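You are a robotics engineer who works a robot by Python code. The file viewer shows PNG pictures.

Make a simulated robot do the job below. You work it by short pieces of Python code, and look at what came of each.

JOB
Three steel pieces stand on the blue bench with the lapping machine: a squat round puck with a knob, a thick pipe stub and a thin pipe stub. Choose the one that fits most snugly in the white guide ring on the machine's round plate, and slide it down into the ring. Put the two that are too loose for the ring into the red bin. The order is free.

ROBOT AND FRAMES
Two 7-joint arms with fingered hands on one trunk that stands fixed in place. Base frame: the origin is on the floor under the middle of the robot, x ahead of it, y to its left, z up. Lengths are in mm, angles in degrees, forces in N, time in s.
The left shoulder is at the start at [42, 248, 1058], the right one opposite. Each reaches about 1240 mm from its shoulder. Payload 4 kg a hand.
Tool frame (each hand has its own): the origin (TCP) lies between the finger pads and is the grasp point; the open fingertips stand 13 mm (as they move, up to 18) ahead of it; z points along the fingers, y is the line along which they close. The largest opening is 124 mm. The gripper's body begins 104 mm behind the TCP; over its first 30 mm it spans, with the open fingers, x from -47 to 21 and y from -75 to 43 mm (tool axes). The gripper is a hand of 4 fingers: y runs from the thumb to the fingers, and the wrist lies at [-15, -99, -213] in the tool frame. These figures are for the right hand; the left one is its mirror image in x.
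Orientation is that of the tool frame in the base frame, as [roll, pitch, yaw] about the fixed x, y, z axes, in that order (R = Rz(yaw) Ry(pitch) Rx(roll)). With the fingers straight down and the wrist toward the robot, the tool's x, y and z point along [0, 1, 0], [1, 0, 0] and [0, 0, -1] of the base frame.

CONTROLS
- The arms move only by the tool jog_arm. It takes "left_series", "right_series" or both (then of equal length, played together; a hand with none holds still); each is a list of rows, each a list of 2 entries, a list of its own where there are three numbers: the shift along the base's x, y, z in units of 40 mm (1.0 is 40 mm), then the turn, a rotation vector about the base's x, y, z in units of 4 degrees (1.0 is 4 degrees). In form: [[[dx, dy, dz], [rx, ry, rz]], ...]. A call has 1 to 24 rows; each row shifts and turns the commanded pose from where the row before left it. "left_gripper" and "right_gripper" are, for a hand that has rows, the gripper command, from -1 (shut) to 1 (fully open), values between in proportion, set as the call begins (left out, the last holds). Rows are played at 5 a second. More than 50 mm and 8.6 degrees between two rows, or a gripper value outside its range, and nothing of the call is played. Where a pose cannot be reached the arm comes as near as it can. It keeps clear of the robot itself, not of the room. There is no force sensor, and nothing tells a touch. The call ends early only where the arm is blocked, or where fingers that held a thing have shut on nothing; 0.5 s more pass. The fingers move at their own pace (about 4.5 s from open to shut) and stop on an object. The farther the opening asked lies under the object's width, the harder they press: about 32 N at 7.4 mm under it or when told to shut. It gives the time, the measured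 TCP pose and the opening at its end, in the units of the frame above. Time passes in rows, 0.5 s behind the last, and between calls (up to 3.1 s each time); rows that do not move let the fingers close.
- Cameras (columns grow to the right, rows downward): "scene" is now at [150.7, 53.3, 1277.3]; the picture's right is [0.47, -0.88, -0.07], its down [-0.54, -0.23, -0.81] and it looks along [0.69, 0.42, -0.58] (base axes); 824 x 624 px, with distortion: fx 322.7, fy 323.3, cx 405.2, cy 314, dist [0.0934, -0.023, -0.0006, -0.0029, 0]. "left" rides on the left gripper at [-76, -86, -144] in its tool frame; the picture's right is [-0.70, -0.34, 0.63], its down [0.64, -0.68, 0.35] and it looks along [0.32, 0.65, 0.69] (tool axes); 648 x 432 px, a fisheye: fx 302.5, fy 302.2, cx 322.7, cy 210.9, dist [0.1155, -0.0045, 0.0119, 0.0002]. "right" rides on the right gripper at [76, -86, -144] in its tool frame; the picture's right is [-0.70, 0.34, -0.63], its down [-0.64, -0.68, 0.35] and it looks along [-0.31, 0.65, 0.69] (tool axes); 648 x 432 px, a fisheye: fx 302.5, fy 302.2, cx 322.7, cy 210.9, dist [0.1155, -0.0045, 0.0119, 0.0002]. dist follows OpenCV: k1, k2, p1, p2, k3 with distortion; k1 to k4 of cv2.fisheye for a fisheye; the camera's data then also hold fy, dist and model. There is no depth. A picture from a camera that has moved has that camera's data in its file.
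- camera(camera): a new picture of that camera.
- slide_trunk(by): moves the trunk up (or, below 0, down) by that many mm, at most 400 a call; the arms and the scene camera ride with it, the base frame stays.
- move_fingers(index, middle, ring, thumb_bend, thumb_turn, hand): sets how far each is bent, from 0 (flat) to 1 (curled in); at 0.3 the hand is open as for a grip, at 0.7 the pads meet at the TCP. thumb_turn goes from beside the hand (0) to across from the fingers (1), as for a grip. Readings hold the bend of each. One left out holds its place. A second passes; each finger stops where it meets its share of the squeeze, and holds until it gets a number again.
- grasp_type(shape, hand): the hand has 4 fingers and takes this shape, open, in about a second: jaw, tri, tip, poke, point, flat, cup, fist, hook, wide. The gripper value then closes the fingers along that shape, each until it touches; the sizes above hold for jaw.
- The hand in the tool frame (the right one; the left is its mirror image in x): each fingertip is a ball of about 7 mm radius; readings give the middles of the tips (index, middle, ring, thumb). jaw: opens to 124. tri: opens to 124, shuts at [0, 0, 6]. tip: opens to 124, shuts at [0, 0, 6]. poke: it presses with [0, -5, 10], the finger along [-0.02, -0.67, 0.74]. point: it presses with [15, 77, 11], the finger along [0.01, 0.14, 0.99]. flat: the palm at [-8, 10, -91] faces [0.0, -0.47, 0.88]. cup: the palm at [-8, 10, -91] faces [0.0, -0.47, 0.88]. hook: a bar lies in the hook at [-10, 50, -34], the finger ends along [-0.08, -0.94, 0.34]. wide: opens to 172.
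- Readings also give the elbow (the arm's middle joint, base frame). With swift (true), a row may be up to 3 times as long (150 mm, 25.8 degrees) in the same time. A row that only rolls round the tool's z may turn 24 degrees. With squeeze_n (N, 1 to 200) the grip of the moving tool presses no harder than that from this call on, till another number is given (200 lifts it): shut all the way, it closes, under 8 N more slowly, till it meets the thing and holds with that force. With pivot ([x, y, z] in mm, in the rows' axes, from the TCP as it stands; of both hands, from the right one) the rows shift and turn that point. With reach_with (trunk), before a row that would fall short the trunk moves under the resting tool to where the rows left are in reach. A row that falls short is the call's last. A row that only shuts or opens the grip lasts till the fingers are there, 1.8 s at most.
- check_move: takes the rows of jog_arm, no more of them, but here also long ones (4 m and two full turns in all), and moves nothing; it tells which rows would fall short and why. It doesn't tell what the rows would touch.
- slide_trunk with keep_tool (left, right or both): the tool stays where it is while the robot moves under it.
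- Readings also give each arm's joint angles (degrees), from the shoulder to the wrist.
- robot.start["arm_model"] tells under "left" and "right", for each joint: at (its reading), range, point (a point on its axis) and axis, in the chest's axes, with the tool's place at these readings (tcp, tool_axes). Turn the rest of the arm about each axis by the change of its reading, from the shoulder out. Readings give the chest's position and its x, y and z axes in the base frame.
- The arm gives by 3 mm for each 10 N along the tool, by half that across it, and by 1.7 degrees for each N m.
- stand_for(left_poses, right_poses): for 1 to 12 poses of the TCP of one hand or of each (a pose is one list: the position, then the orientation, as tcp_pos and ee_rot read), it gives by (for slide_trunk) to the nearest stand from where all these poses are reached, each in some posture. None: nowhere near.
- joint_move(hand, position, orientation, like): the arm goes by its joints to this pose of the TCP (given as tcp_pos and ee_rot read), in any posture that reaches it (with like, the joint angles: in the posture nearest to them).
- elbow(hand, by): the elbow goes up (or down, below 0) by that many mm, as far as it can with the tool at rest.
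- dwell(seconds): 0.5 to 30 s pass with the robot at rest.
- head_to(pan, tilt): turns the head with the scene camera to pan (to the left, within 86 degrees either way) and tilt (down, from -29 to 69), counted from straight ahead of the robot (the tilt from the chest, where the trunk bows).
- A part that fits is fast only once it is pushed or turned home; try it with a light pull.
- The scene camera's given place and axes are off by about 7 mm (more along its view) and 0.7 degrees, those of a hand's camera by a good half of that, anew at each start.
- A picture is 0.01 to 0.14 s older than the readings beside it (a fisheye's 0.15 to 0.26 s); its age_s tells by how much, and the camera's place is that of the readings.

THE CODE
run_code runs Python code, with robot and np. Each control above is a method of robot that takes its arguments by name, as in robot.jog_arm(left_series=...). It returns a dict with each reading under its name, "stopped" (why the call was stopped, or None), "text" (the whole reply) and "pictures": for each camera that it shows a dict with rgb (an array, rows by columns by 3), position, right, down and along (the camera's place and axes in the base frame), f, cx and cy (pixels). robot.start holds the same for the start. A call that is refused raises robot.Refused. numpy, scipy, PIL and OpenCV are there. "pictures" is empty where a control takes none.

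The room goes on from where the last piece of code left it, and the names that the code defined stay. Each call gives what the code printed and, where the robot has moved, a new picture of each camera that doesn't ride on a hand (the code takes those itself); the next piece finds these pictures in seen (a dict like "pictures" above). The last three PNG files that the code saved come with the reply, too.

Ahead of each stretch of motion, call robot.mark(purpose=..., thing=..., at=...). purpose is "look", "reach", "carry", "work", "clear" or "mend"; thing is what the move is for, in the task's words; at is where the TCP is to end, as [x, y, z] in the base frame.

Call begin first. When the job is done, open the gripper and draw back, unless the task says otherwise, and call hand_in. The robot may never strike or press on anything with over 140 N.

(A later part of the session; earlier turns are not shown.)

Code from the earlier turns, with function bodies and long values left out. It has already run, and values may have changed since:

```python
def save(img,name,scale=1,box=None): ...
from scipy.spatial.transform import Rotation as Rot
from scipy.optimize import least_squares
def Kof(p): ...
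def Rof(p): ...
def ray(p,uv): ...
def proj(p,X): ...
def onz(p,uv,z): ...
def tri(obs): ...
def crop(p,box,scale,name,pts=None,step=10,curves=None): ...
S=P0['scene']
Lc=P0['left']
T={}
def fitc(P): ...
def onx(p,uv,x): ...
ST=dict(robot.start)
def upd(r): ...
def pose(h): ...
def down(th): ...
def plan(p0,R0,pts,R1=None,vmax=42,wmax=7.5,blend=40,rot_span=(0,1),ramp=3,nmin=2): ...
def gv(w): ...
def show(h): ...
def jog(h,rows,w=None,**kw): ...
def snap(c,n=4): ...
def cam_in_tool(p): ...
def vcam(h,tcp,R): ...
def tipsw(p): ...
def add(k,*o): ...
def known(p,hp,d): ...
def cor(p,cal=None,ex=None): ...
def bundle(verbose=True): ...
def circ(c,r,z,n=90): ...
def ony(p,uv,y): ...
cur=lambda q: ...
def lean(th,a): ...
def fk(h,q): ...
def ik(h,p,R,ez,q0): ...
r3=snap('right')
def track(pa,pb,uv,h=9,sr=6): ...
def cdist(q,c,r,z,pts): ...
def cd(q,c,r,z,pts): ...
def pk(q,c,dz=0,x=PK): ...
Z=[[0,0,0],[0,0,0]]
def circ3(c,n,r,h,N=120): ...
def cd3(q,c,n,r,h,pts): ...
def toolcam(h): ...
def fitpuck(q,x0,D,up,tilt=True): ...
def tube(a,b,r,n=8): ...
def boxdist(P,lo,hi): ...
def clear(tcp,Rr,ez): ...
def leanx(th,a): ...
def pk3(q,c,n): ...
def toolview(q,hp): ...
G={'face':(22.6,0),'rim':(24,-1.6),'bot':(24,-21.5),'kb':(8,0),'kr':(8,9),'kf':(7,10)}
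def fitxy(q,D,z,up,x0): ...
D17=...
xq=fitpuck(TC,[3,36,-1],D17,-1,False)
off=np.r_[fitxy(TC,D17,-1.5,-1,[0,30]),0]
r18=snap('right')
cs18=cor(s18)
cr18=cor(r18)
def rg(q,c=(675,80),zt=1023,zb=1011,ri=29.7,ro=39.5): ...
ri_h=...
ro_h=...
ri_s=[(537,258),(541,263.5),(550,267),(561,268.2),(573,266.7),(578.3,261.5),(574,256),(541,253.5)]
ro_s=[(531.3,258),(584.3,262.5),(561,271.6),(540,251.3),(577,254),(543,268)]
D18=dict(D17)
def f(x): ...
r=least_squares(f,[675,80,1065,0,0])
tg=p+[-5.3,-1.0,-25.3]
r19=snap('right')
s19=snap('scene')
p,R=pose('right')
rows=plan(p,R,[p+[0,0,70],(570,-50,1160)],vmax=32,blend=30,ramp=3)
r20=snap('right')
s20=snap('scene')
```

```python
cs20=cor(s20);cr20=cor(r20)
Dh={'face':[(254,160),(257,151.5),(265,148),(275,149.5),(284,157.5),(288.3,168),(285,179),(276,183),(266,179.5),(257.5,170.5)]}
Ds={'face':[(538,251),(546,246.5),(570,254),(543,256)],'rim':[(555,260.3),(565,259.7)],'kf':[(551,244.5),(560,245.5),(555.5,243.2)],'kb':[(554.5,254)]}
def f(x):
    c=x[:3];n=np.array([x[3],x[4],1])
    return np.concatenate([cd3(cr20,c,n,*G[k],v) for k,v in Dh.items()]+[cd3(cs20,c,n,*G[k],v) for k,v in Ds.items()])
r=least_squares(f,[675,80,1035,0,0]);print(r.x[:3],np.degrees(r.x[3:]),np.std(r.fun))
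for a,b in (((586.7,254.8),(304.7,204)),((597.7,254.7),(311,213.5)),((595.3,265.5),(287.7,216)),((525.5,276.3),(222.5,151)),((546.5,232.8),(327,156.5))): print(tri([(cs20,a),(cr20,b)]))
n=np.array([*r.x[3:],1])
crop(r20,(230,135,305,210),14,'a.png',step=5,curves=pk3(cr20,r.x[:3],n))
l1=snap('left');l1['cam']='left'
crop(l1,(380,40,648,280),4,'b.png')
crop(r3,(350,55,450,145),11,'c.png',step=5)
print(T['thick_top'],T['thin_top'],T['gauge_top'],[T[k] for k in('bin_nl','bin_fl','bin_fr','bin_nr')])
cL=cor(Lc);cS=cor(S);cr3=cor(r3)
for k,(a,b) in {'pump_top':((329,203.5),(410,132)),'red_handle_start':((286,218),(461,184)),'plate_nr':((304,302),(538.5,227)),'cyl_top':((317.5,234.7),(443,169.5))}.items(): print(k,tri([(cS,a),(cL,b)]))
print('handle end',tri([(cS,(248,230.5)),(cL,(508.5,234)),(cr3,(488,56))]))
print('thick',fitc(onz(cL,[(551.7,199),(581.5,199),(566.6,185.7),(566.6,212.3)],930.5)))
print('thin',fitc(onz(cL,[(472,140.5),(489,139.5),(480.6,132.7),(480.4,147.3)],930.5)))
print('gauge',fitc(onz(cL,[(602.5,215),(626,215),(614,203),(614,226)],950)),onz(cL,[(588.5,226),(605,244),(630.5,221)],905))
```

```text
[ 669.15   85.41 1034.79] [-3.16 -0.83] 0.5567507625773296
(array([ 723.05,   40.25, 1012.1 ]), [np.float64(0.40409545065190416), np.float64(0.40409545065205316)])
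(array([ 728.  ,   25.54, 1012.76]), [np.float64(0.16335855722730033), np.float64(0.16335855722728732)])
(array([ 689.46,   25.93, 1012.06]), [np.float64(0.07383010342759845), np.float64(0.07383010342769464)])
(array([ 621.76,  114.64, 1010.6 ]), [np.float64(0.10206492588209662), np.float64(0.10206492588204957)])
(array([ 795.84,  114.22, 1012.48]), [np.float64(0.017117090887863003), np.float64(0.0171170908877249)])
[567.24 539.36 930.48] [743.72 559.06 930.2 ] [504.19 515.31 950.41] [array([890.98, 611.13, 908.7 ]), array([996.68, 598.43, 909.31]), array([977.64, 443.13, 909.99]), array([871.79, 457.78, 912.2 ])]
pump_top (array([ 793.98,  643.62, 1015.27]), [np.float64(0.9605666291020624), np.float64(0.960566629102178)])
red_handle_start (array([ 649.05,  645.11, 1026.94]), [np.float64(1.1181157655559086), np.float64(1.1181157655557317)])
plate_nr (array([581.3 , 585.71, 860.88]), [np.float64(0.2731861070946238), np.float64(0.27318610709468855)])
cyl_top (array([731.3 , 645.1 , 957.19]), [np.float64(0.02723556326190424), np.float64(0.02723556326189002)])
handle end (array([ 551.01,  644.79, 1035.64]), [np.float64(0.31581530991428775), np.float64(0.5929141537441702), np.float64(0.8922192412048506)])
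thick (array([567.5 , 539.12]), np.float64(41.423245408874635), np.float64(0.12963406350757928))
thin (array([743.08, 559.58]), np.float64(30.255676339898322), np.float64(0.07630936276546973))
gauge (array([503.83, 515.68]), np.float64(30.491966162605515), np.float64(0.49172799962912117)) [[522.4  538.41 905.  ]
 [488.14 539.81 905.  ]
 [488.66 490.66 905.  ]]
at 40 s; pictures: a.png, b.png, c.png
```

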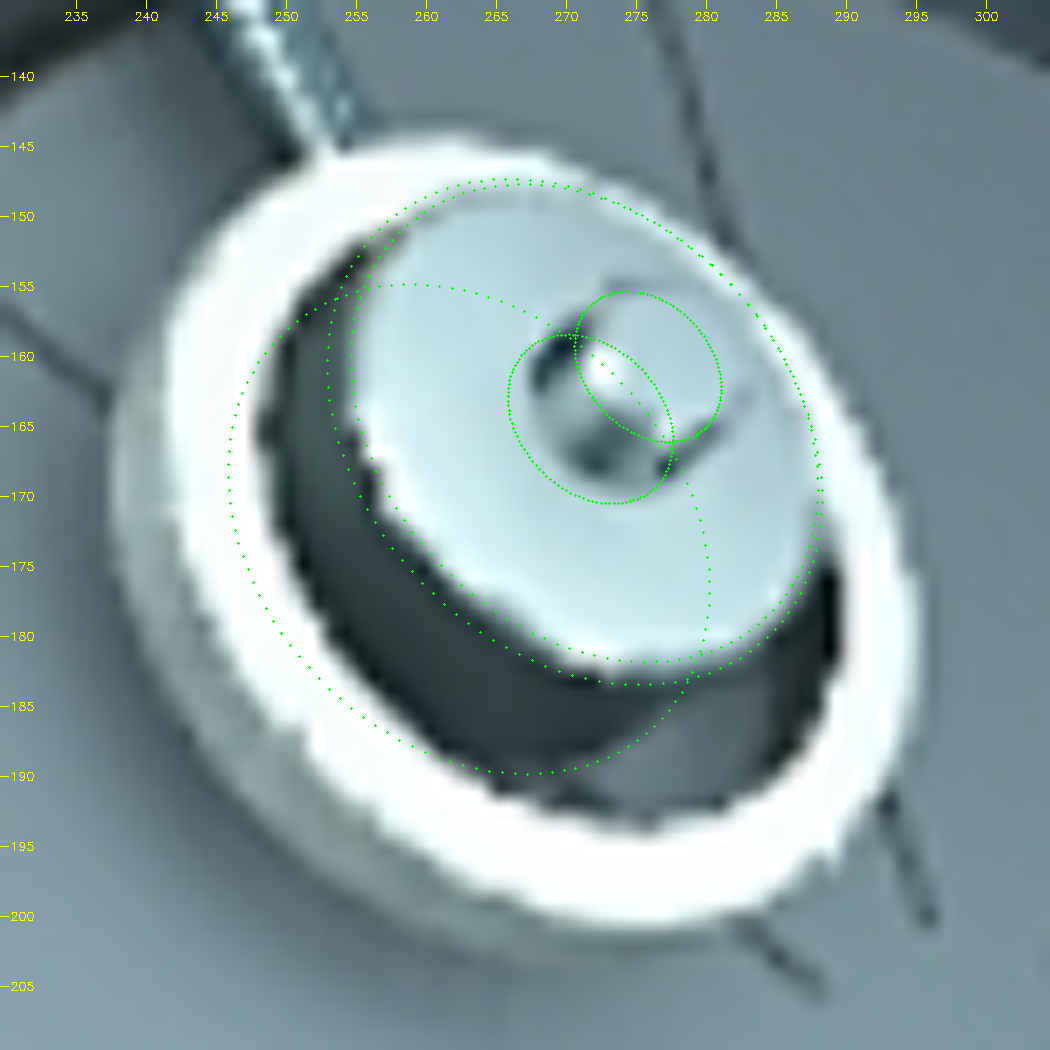

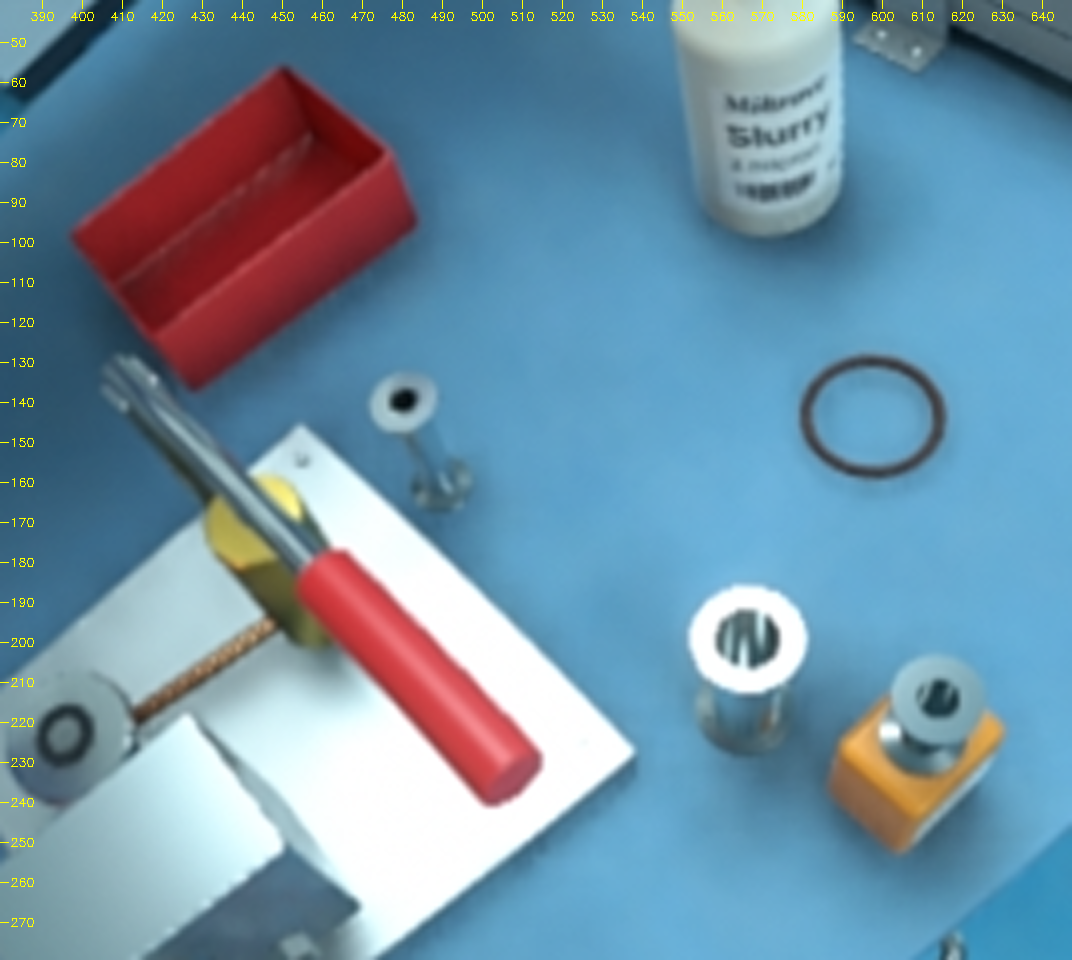

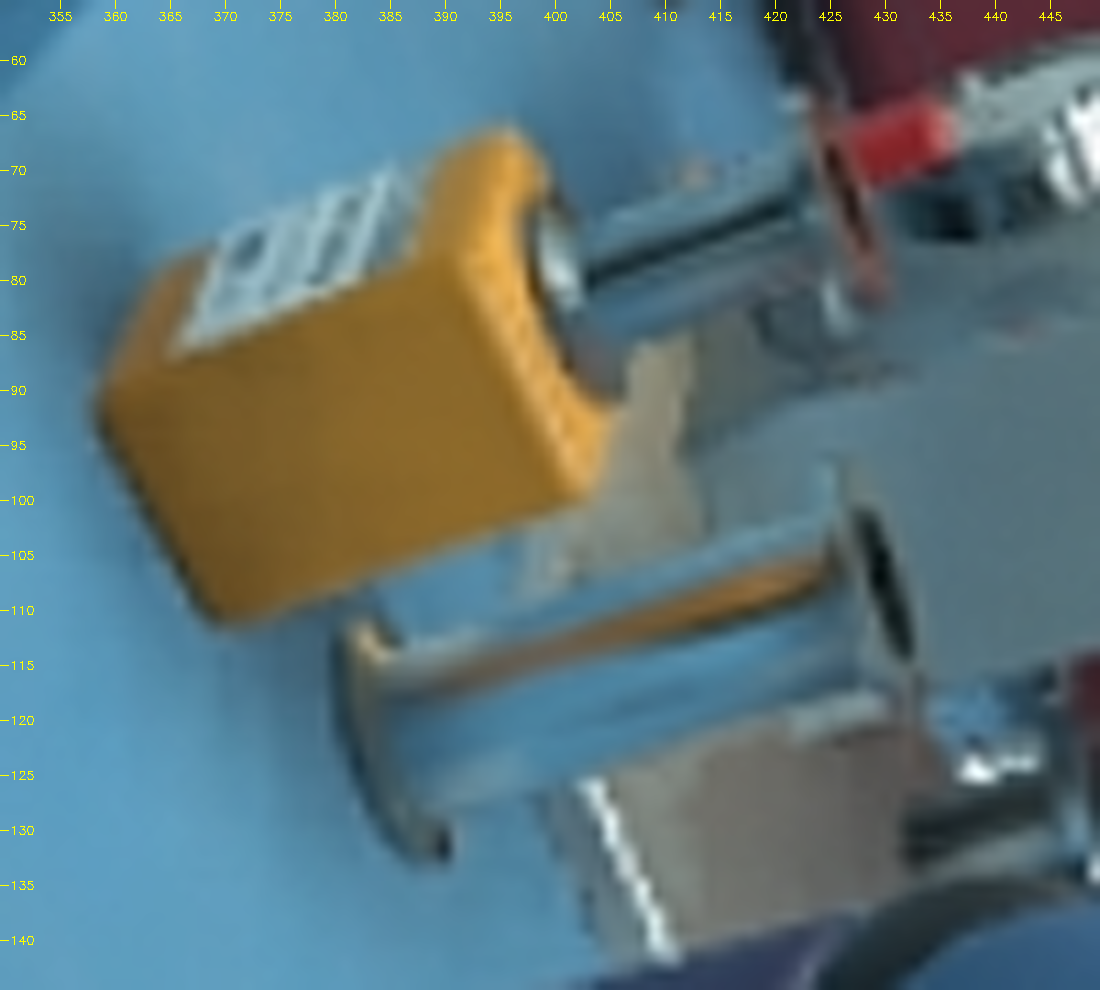

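```python
thick=np.array([567.4,539.3,929.5]);thin=np.array([743.4,559.3,929.5])
Rg=leanx(-20,8);offL=np.array([-3.5,37,-6.5])
tg=thick-Rg.apply(offL);print(tg)
p,R=pose('left')
rows=plan(p,R,[(tg[0],tg[1],1140),tg+[0,0,55]],Rg,vmax=38,blend=90,rot_span=(0,.8))
t=robot.check_move(left_series=rows+[[[0,0,-55/40],[0,0,0]]])['text'];print(len(rows),t);assert t.startswith('every')
robot.mark(purpose='reach',thing='thick pipe stub',at=tg.round().tolist())
upd(robot.move_fingers(hand='left',thumb_bend=.735))
jog('left',rows,squeeze_n=16)
l2=snap('left');l2['cam']='left';s21=snap('scene');s21['cam']='scene'
TL=toolcam('left');cl2=cor(l2);cs21=cor(s21)
def stub(q,c,rf,rb,dz=0): return [proj(q,circ(c,a,b+dz,60)) for a,b in((rf,930.5),(rb,930.5),(rf,852))]
crop(l2,(260,160,450,330),6,'a.png',curves=stub(cl2,thick,20.3,10.5),pts=proj(TL,l2['tips']))
crop(s21,(240,190,370,345),7,'b.png',curves=stub(cs21,thick,20.3,10.5),pts=proj(cs21,tipsw(l2)))
print(cam_in_tool(l2)[0])
```

```text
[535.02 554.81 917.91]
13 every row is in reach
left fingertips at the last pose, as now bent (base frame): [[595.0, 522.0, 925.0], [601.0, 538.0, 925.0], [607.0, 554.0, 930.0], [468.0, 576.0, 910.0]]
t 45.4 stopped None
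  left_tcp_pos [533.1, 554.2, 973.9]
  left_ee_rot [172.0, 0.0, 70.1]
  left_grip_width 58.3
  left_bend [0.3, 0.3, 0.3, 0.41, 0.98]
  left_fingertips [[-8.2, 69.0, 5.4], [8.6, 68.9, 5.0], [25.8, 70.4, 0.0], [-7.7, -4.3, 9.6]]
  left_joint angles [10.0, 64.0, 34.4, 124.8, 81.4, -87.8, 3.6]
  left_elbow [76.2, 722.8, 852.0]
  chest [6.3, 2.5, 1064.3]
[ -76.27  -88.71 -143.95]
at 45 s; pictures: scene, a.png, b.png
```

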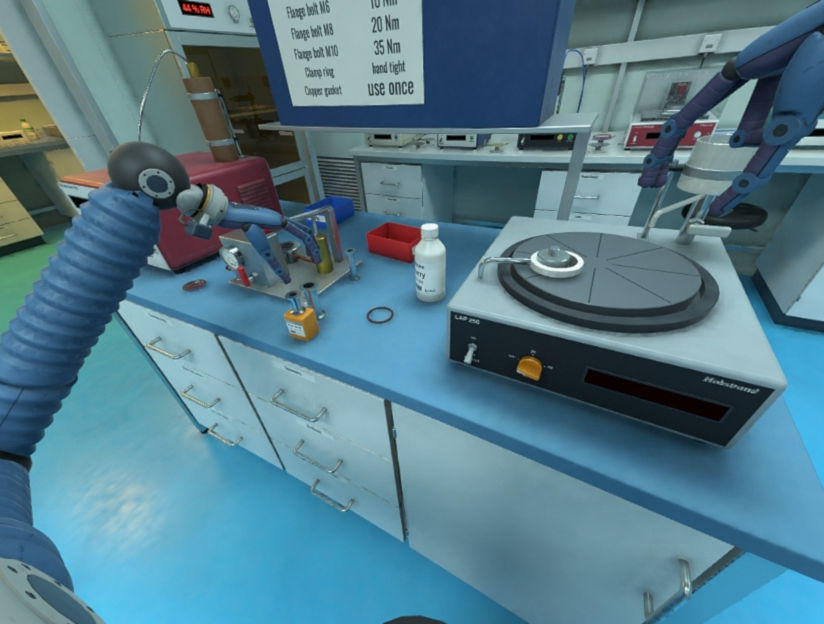

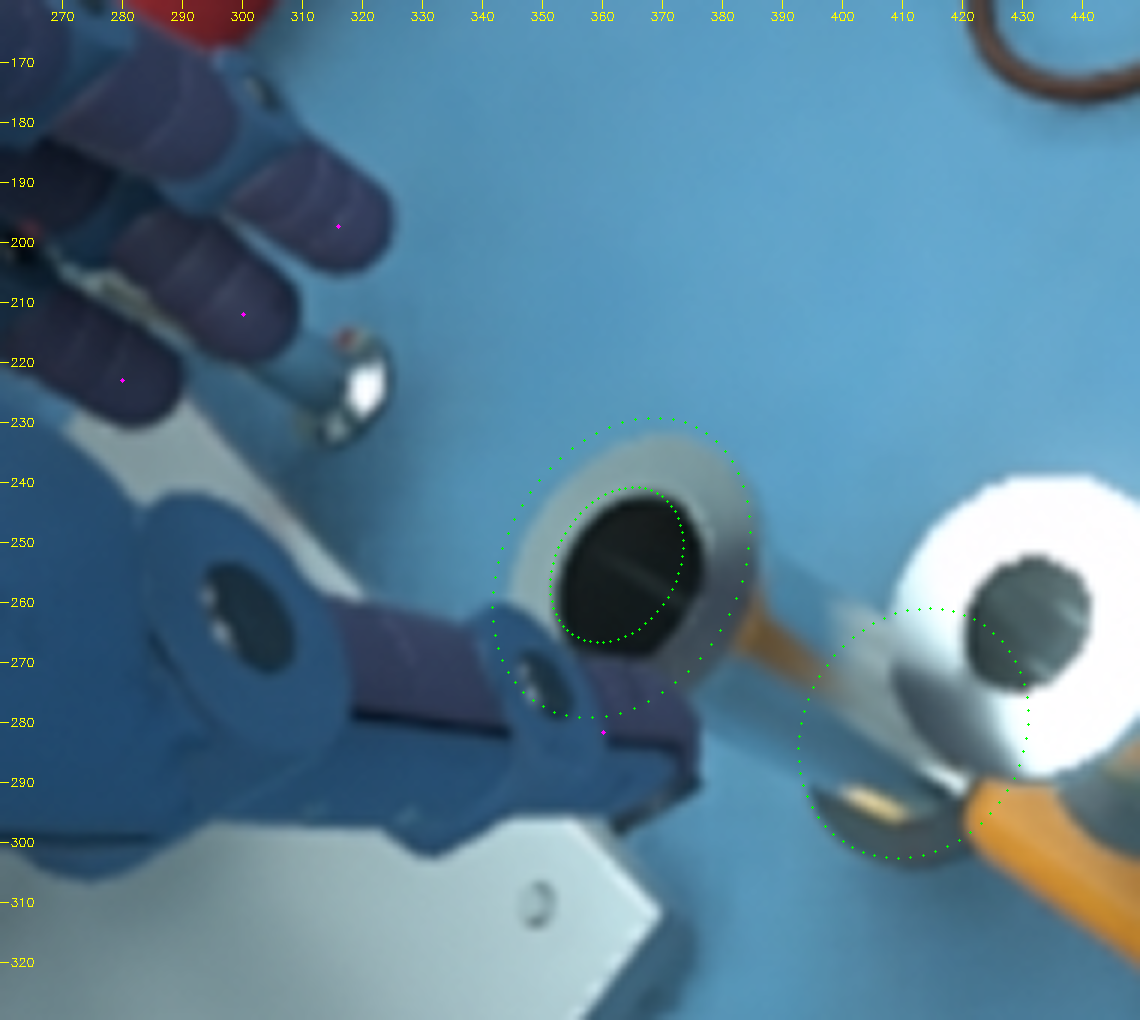

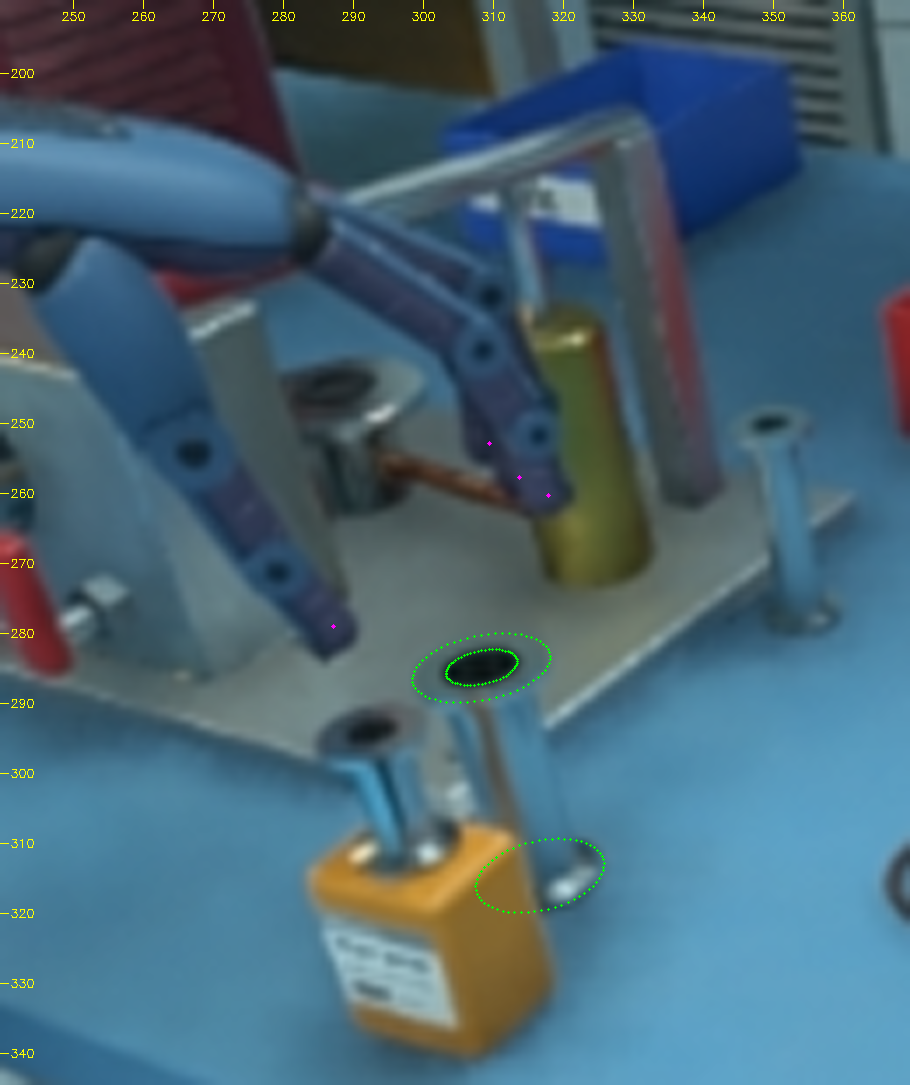

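```python
add('thick_top',(l2,(364.7,256)),(s21,(308.2,284.8)));add('gauge_top',(l2,(430.8,263.3)),(s21,(292.6,294.1)));add('thin_top',(s21,(349.5,250.2)))
add('plate_nr',(l2,(370,311.7)),(Lc,(538.5,227)))
add('oring',(r18,(135.3,58.3)));add('bottle_top',(r18,(275.8,28.5)));add('bin_fr',(r18,(327,61.5)))
known(s21,l2,{0:(317.6,260),3:(286.8,279.8)})
bundle(['thick_top','thin_top','gauge_top','oring','bin_nl','bin_fl','bin_fr','bin_nr','bin_nr_b','bin_nl_b'])
TL=toolcam('left');cl2=cor(l2);cs21=cor(s21);ts=toolview(cs21,l2);tl=toolview(cl2,l2)
for nm,a,b in(('ip',(350.5,273.5),(279.2,271.3)),('mp',(301.3,262.7),(267.2,254.3)),('tip',(363,282.5),(286.8,279.8)),('dip',(302.8,175),(316.4,251.7)),('stub',(364.7,256),(308.2,284.8))): print(nm,tri([(TL,a),(ts,b)]))
print(fitc(onz(cl2,[(344.5,259),(349,246),(358,236),(371,231.7),(382,237),(386,249),(383,264)],930.5)))
def simulate(h,rows,q0=None):
    q=np.array(ST[h+'_joint angles'] if q0 is None else q0,float);p,R,_=fk(h,q);out=[]
    for d,w in rows:
        for s in range(2):
            p=p+np.array(d)*20;R=Rot.from_rotvec(np.radians(np.array(w)*2))*R
            for it in range(3):
                def e(q):
                    a,b,_=fk(h,q);return np.r_[a-p,np.degrees((b*R.inv()).as_rotvec())*5]
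                e0=e(q);J=np.array([(e(q+np.eye(7)[i]*.01)-e0)/.01 for i in range(7)]).T;q=q-np.linalg.pinv(J)@e0
        out.append((q.copy(),fk(h,q)[2]))
    return out
o=simulate('left',rows,robot.start['left_joint angles']);print('check of the model',o[-1][0].round(0),o[-1][1][3])
p,R=pose('left')
ra=plan(p,R,[p+[0,0,-55]]);Rb=leanx(-7,8);tb=np.array([931,500,932])-Rb.apply(offL)
rb=plan(p+[0,0,-55],R,[p+[0,0,65],tb+[0,0,115],tb],Rb)
for q_,pp in simulate('left',ra+rb): print(q_.round(0),pp[3].round(0),pp[4].round(0),pp[5].round(0))
```

```text
oring [623.77 405.66 852.08] [1.21 1.01 1.27]
thin_top [743.89 560.11 928.81] [1.59 1.18 1.56]
thick_top [567.03 539.77 929.73] [0.94 0.89 0.85]
gauge_top [504.12 515.92 949.9 ] [0.87 0.85 0.91]
bin_nl [891.6  612.45 906.5 ] [2.12 1.49 1.68]
bin_fl [997.4  600.   906.84] [3.21 1.7  2.55]
bin_nr [872.54 458.92 910.14] [2.31 1.39 2.13]
bin_nr_b [872.19 459.09 851.9 ] [2.43 1.46 2.39]
bin_nl_b [893.41 612.96 849.14] [2.78 1.66 2.73]
bin_fr [976.32 445.51 910.65] [1.86 1.53 1.87]
{'scene': array([-3.09,  0.4 ,  2.85, -0.7 ,  0.47, -0.45]), 'left': array([-0.2 , -2.47,  5.37, -0.51, -0.01,  0.15]), 'right': array([ 2.46,  3.95,  2.75, -0.33,  0.07, -0.19])}
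  res scene 0 tip (78.5, 91.5) [-1.69 -0.16]
  res left 1 tip (396, 391) [-2.91  1.42]
  res right 5 bottle_top (275.8, 28.5) [-0.08 -2.08]
  res right 10 tip (246.5, 384) [ 4.98 -1.58]
ip (array([-17.72, -12.19, -18.52]), [np.float64(1.2400372741328791), np.float64(1.2400372741328933)])
mp (array([-20.31, -17.95, -59.37]), [np.float64(0.7700654044707224), np.float64(0.7700654044707081)])
tip (array([-8.59, -5.2 , 10.21]), [np.float64(0.6579688014180487), np.float64(0.6579688014180425)])
dip (array([-17.22,  69.98, -17.73]), [np.float64(0.4132263784135492), np.float64(0.4132263784135461)])
stub (array([-2.98, 30.77, 47.78]), [np.float64(0.4386069800119521), np.float64(0.4386069800119231)])
(array([566.75, 539.53]), np.float64(39.34946817157098), np.float64(0.09471577138087148))
check of the model [ 10.  64.  34. 125.  82. -88.   4.] [ 77.09 723.63 856.02]
[  8.  61.  35. 126.  79. -87.   2.] [ 67. 713. 831.] [189. 700. 930.] [ 411.  605. 1150.]
[  6.  59.  35. 126.  77. -86.   1.] [ 58. 702. 810.] [183. 693. 906.] [ 411.  605. 1123.]
[  7.  60.  35. 126.  78. -87.   1.] [ 62. 707. 818.] [186. 696. 916.] [ 411.  605. 1134.]
[  8.  62.  35. 126.  79. -87.   3.] [ 69. 715. 836.] [190. 701. 936.] [ 410.  604. 1157.]
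[ 11.  65.  34. 125.  81. -88.   6.] [ 78. 727. 864.] [196. 709. 968.] [ 410.  602. 1190.]
[ 14.  70.  32. 123.  84. -87.   8.] [ 87. 741. 907.] [ 204.  718. 1010.] [ 416.  600. 1229.]
[ 18.  77.  23. 120.  85. -81.  11.] [ 91. 756. 965.] [ 217.  726. 1055.] [ 450.  593. 1242.]
[ 23.  89.   8. 116.  90. -66.  13.] [  77.  766. 1069.] [ 219.  731. 1128.] [ 488.  586. 1242.]
[ 10. 107.   8. 113. 100. -47.  12.] [  74.  741. 1220.] [ 228.  711. 1235.] [ 527.  579. 1242.]
[ -0. 112.  14. 109. 103. -42.  13.] [ 109.  723. 1258.] [ 264.  696. 1262.] [ 565.  573. 1241.]
[ -8. 117.  18. 104. 105. -38.  13.] [ 145.  704. 1285.] [ 301.  681. 1281.] [ 604.  566. 1241.]
[-15. 121.  21. 100. 108. -36.  12.] [ 182.  685. 1303.] [ 339.  665. 1294.] [ 643.  559. 1240.]
[-20. 124.  24.  95. 111. -34.  12.] [ 219.  666. 1313.] [ 376.  649. 1301.] [ 681.  552. 1240.]
[-26. 128.  27.  89. 113. -34.  10.] [ 256.  646. 1317.] [ 412.  633. 1305.] [ 720.  545. 1240.]
[-31. 131.  30.  84. 115. -33.  10.] [ 290.  627. 1313.] [ 447.  618. 1300.] [ 756.  538. 1229.]
[-33. 132.  28.  84. 114. -29.  12.] [ 306.  621. 1306.] [ 461.  613. 1283.] [ 765.  535. 1192.]
[-35. 132.  26.  85. 112. -26.  15.] [ 314.  618. 1303.] [ 468.  610. 1269.] [ 765.  533. 1158.]
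[-35. 133.  24.  86. 110. -23.  18.] [ 320.  615. 1300.] [ 472.  607. 1261.] [ 764.  532. 1136.]
[-36. 133.  24.  86. 110. -22.  19.] [ 323.  613. 1299.] [ 475.  605. 1256.] [ 764.  532. 1124.]
at 45 s; pictures: none, as the robot has not moved
```

```python
p,R=pose('left')
d=R.apply(np.array([-3,30.8,47.8])-[-3.8,35.5,-7.5]);print(d)
jog('left',plan(p,R,[p+d],vmax=18,ramp=2))
l3=snap('left');l3['cam']='left'
def stubT(c,n,rf,rb): return [proj(TL,circ3(np.array(c,float),n,a,b,60)) for a,b in((rf,0),(rb,0),(rf,-78))]
nT=l3['R'].inv().apply([0,0,1])
crop(l3,(260,160,450,330),6,'a.png',curves=stubT([-3.8,35.5,-7.5],nT,20,10.5),pts=proj(TL,l3['tips']))
u,v=proj(TL,[-3.8,35.5,-7.5]).round().astype(int);dark=l3['rgb'][v-6:v-1,u-2:u+4].mean();print('bore brightness',dark)
if dark<50:
    upd(robot.move_fingers(hand='left',index=.44,middle=.44,thumb_bend=.795,thumb_turn=1.0));show('left')
l4=snap('left');l4['cam']='left';s22=snap('scene');s22['cam']='scene';cs22=cor(s22)
crop(l4,(260,160,450,330),6,'b.png',curves=stubT([-3.8,35.5,-7.5],nT,20,10.5),pts=proj(TL,l4['tips']))
crop(s22,(255,230,365,345),9,'c.png',curves=stub(cs22,thick,20.3,10.5),pts=proj(cs22,tipsw(l4)))
```

```text
[  3.13  -0.28 -55.42]
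t 46.9 stopped None
  left_tcp_pos [534.6, 551.3, 919.1]
  left_ee_rot [172.0, 0.0, 70.2]
  left_grip_width 51.2
  left_bend [0.3, 0.3, 0.3, 0.77, 0.98]
  left_fingertips [[-8.2, 69.0, 5.4], [8.6, 68.9, 5.0], [25.8, 70.4, 0.0], [-9.6, 3.0, 7.0]]
  left_joint angles [6.1, 59.4, 34.1, 125.8, 77.2, -85.9, 0.9]
  left_elbow [59.8, 707.3, 810.4]
  chest [6.3, 2.4, 1064.3]
bore brightness 26.522222222222222
t 48.3 stopped None
  left_tcp_pos [534.8, 551.3, 919.3]
  left_ee_rot [172.1, 0.0, 70.1]
  left_grip_width 29.9
  left_bend [0.37, 0.37, 0.3, 0.8, 1.0]
  left_fingertips [[-9.0, 58.5, 5.8], [8.9, 57.8, 5.6], [25.8, 70.4, 0.0], [-3.1, 13.2, 4.8]]
  left_joint angles [6.2, 59.5, 34.0, 125.8, 77.2, -85.9, 0.9]
  left_elbow [61.2, 709.8, 813.4]
  chest [6.3, 2.5, 1064.3]
at 48 s; pictures: scene, a.png, b.png, c.png
```

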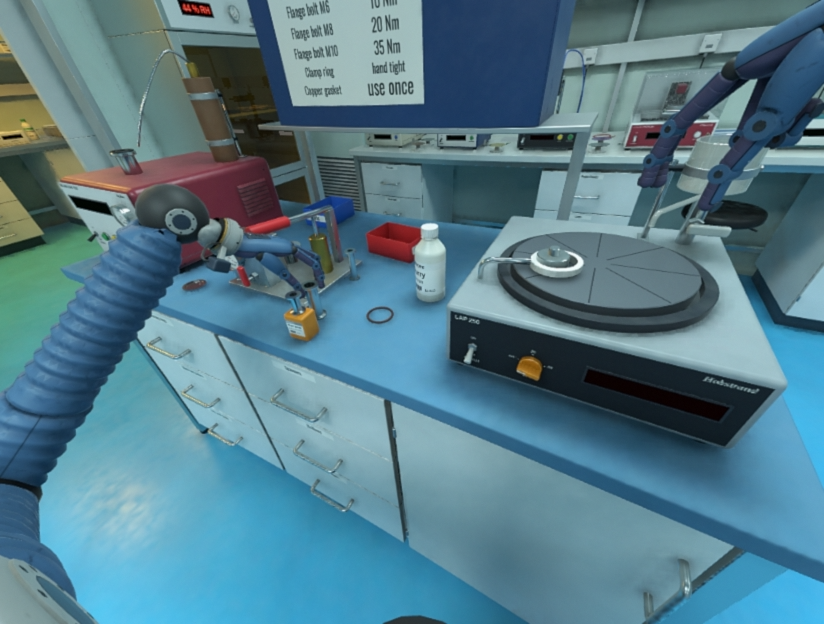

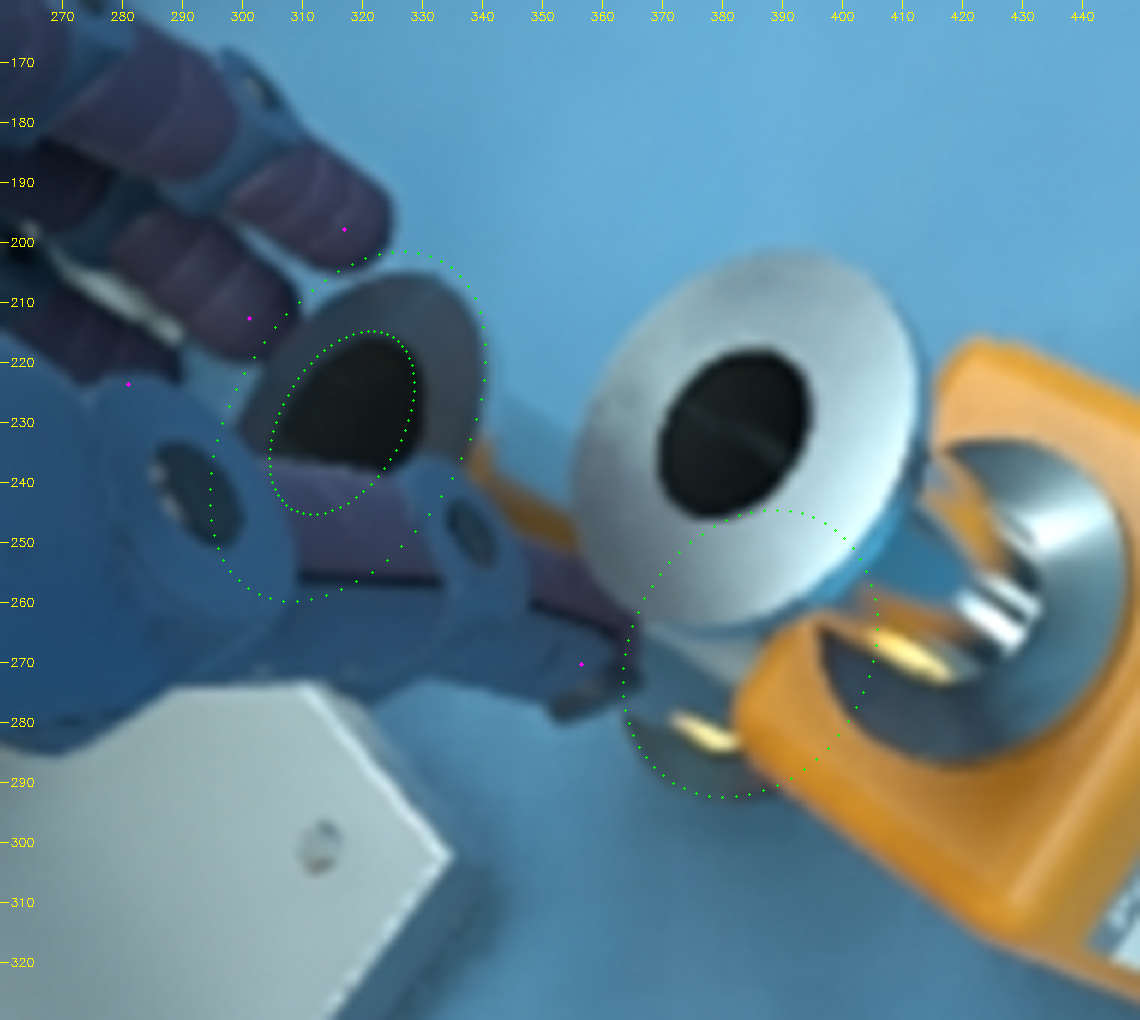

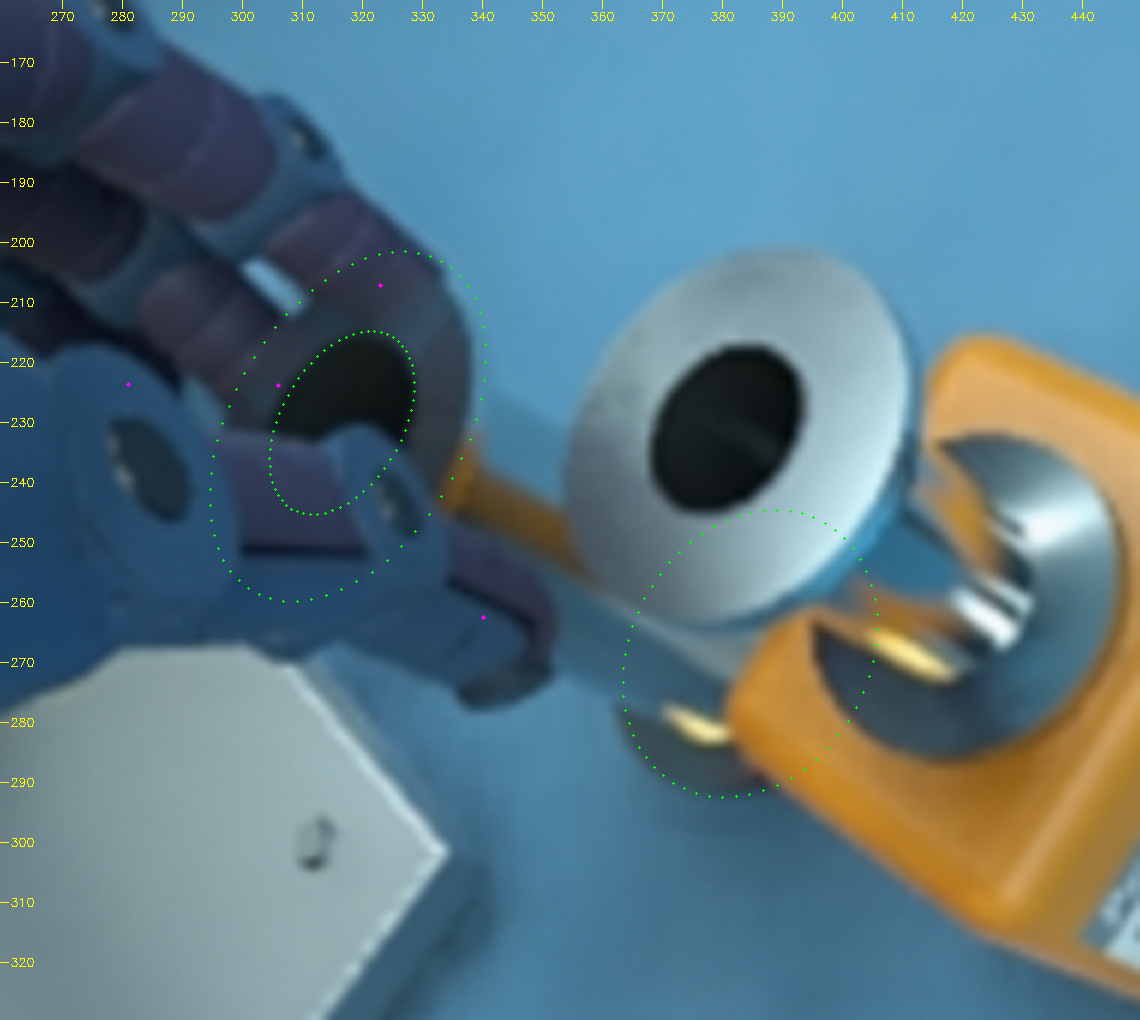

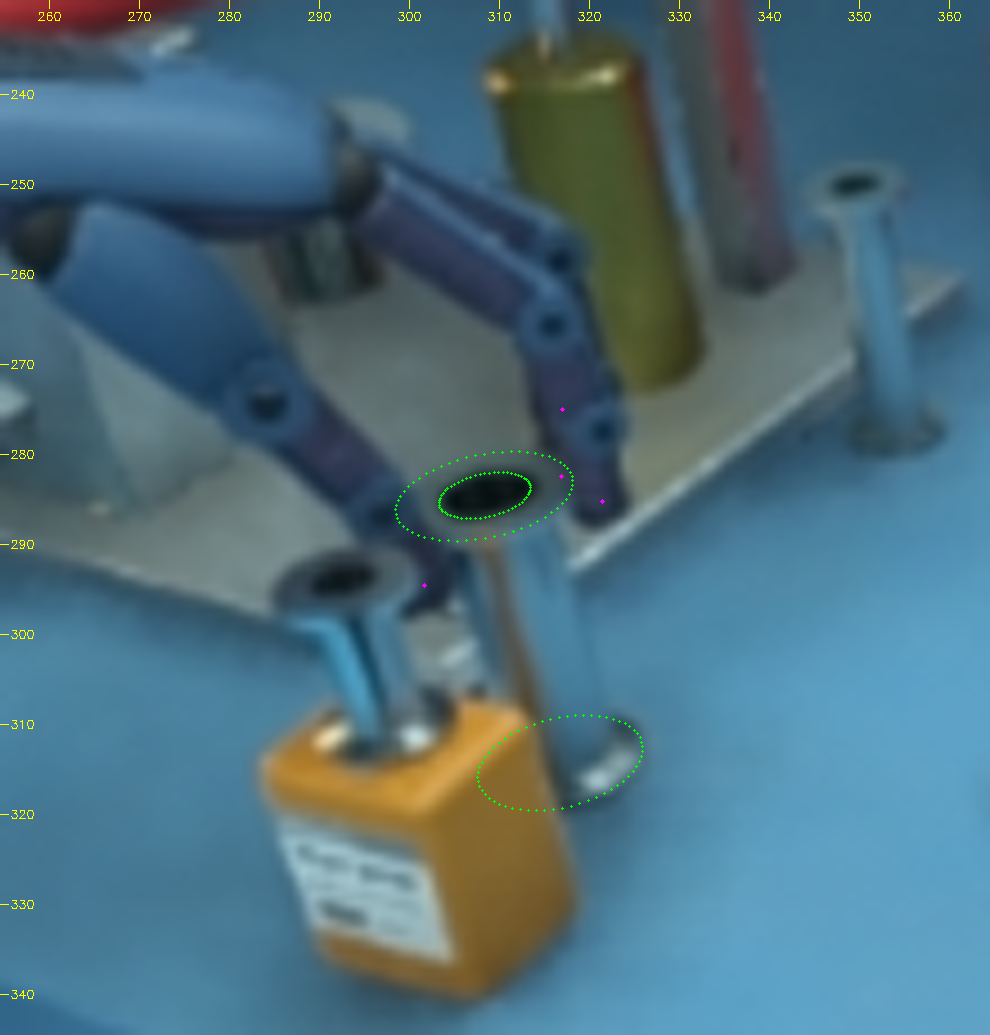

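```python
robot.mark(purpose='carry',thing='thick pipe stub',at=[897,503,921])
p,R=pose('left');zgrip=p[2]
rows=plan(p,R,[p+[2,0,20]],vmax=9,ramp=2)
jog('left',rows,right_series=[Z]*len(rows),right_gripper=1.0)
l5=snap('left');l5['cam']='left';s23=snap('scene');s23['cam']='scene';cs23=cor(s23)
crop(l5,(260,160,450,330),6,'a.png',curves=stubT([-3.8,35.5,-7.5],nT,20,10.5),pts=proj(TL,l5['tips']))
crop(s23,(255,230,365,345),9,'b.png',curves=stub(cs23,thick+[2,0,0],20.3,10.5,20),pts=proj(cs23,tipsw(l5)))
B=np.array([T[k] for k in('bin_nl','bin_fl','bin_fr','bin_nr')]);bc=B.mean(0);bl=(B[0]+B[1]-B[2]-B[3])/2;print(bc,bl,np.linalg.norm(bl));bl[2]=0;bl/=np.linalg.norm(bl)
p,R=pose('left');Rb=leanx(-7,8);offL=np.array([-3,35,-7.5])
tb=np.r_[(bc-bl*30)[:2],932]-Rb.apply(offL);print(tb)
rb=plan(p,R,[(p[0]+10,p[1]-10,1035),(tb[0],tb[1],1035),(tb[0],tb[1],995)],Rb,blend=[45,30],rot_span=(.15,.9),vmax=36)
for q_,pp in simulate('left',rb+[[[0,0,-.9],[0,0,0]]]*2): print(q_.round(0),pp[3].round(0),pp[4].round(0),pp[5].round(0))
```

```text
t 49.6 stopped None
  left_tcp_pos [537.1, 552.4, 940.2]
  left_ee_rot [172.1, 0.0, 70.1]
  left_grip_width 29.9
  left_bend [0.37, 0.37, 0.3, 0.8, 1.0]
  left_fingertips [[-9.0, 58.5, 5.8], [8.9, 57.8, 5.6], [25.8, 70.4, 0.0], [-4.3, 13.9, 4.5]]
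  left_joint angles [7.9, 61.4, 33.6, 125.1, 78.7, -86.3, 1.9]
  left_elbow [66.1, 716.1, 829.6]
  chest [6.4, 2.5, 1064.3]
[934.46 529.22 908.53] [ 20.07 154.01  -3.73] 155.35761144053865
[897.59 506.55 919.7 ]
[  9.  62.  33. 125.  79. -86.   3.] [ 71. 716. 839.] [194. 702. 937.] [ 418.  604. 1153.]
[ 11.  64.  32. 124.  81. -87.   4.] [ 78. 724. 857.] [200. 707. 956.] [ 421.  602. 1173.]
[ 13.  68.  31. 123.  83. -86.   6.] [ 87. 735. 887.] [206. 713. 987.] [ 424.  599. 1202.]
[ 18.  73.  25. 121.  85. -83.   8.] [ 94. 749. 935.] [ 217.  721. 1031.] [ 441.  593. 1230.]
[ 23.  81.  15. 118.  87. -75.  11.] [ 93. 761. 999.] [ 226.  727. 1077.] [ 472.  586. 1238.]
[ 18. 109.  -2. 115. 104. -44.  10.] [  50.  736. 1238.] [ 205.  707. 1246.] [ 506.  580. 1238.]
[  7. 112.   6. 112. 104. -41.  11.] [  83.  725. 1261.] [ 238.  698. 1263.] [ 539.  574. 1238.]
[ -1. 116.  11. 108. 106. -38.  12.] [ 115.  710. 1286.] [ 271.  685. 1281.] [ 572.  567. 1238.]
[ -7. 119.  15. 105. 107. -35.  13.] [ 148.  694. 1305.] [ 304.  671. 1295.] [ 606.  561. 1238.]
[-13. 123.  18. 101. 109. -34.  13.] [ 180.  677. 1319.] [ 336.  657. 1305.] [ 639.  555. 1238.]
[-18. 126.  20.  96. 111. -32.  14.] [ 213.  659. 1327.] [ 369.  643. 1311.] [ 673.  549. 1238.]
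[-23. 129.  23.  92. 113. -32.  13.] [ 245.  642. 1332.] [ 401.  629. 1315.] [ 706.  542. 1238.]
[-27. 132.  25.  87. 115. -32.  13.] [ 276.  624. 1332.] [ 433.  615. 1316.] [ 740.  536. 1238.]
[-31. 133.  27.  83. 116. -31.  12.] [ 301.  612. 1325.] [ 458.  605. 1308.] [ 766.  532. 1227.]
[-32. 133.  27.  84. 116. -29.  13.] [ 307.  611. 1320.] [ 463.  605. 1298.] [ 768.  532. 1208.]
[-32. 133.  26.  84. 115. -28.  13.] [ 309.  611. 1318.] [ 464.  605. 1294.] [ 768.  532. 1198.]
[-34. 134.  25.  85. 114. -25.  15.] [ 317.  611. 1311.] [ 471.  604. 1277.] [ 768.  532. 1162.]
[-36. 134.  23.  86. 112. -21.  17.] [ 327.  608. 1303.] [ 478.  602. 1260.] [ 768.  532. 1126.]
at 54 s; pictures: scene, a.png, b.png
```

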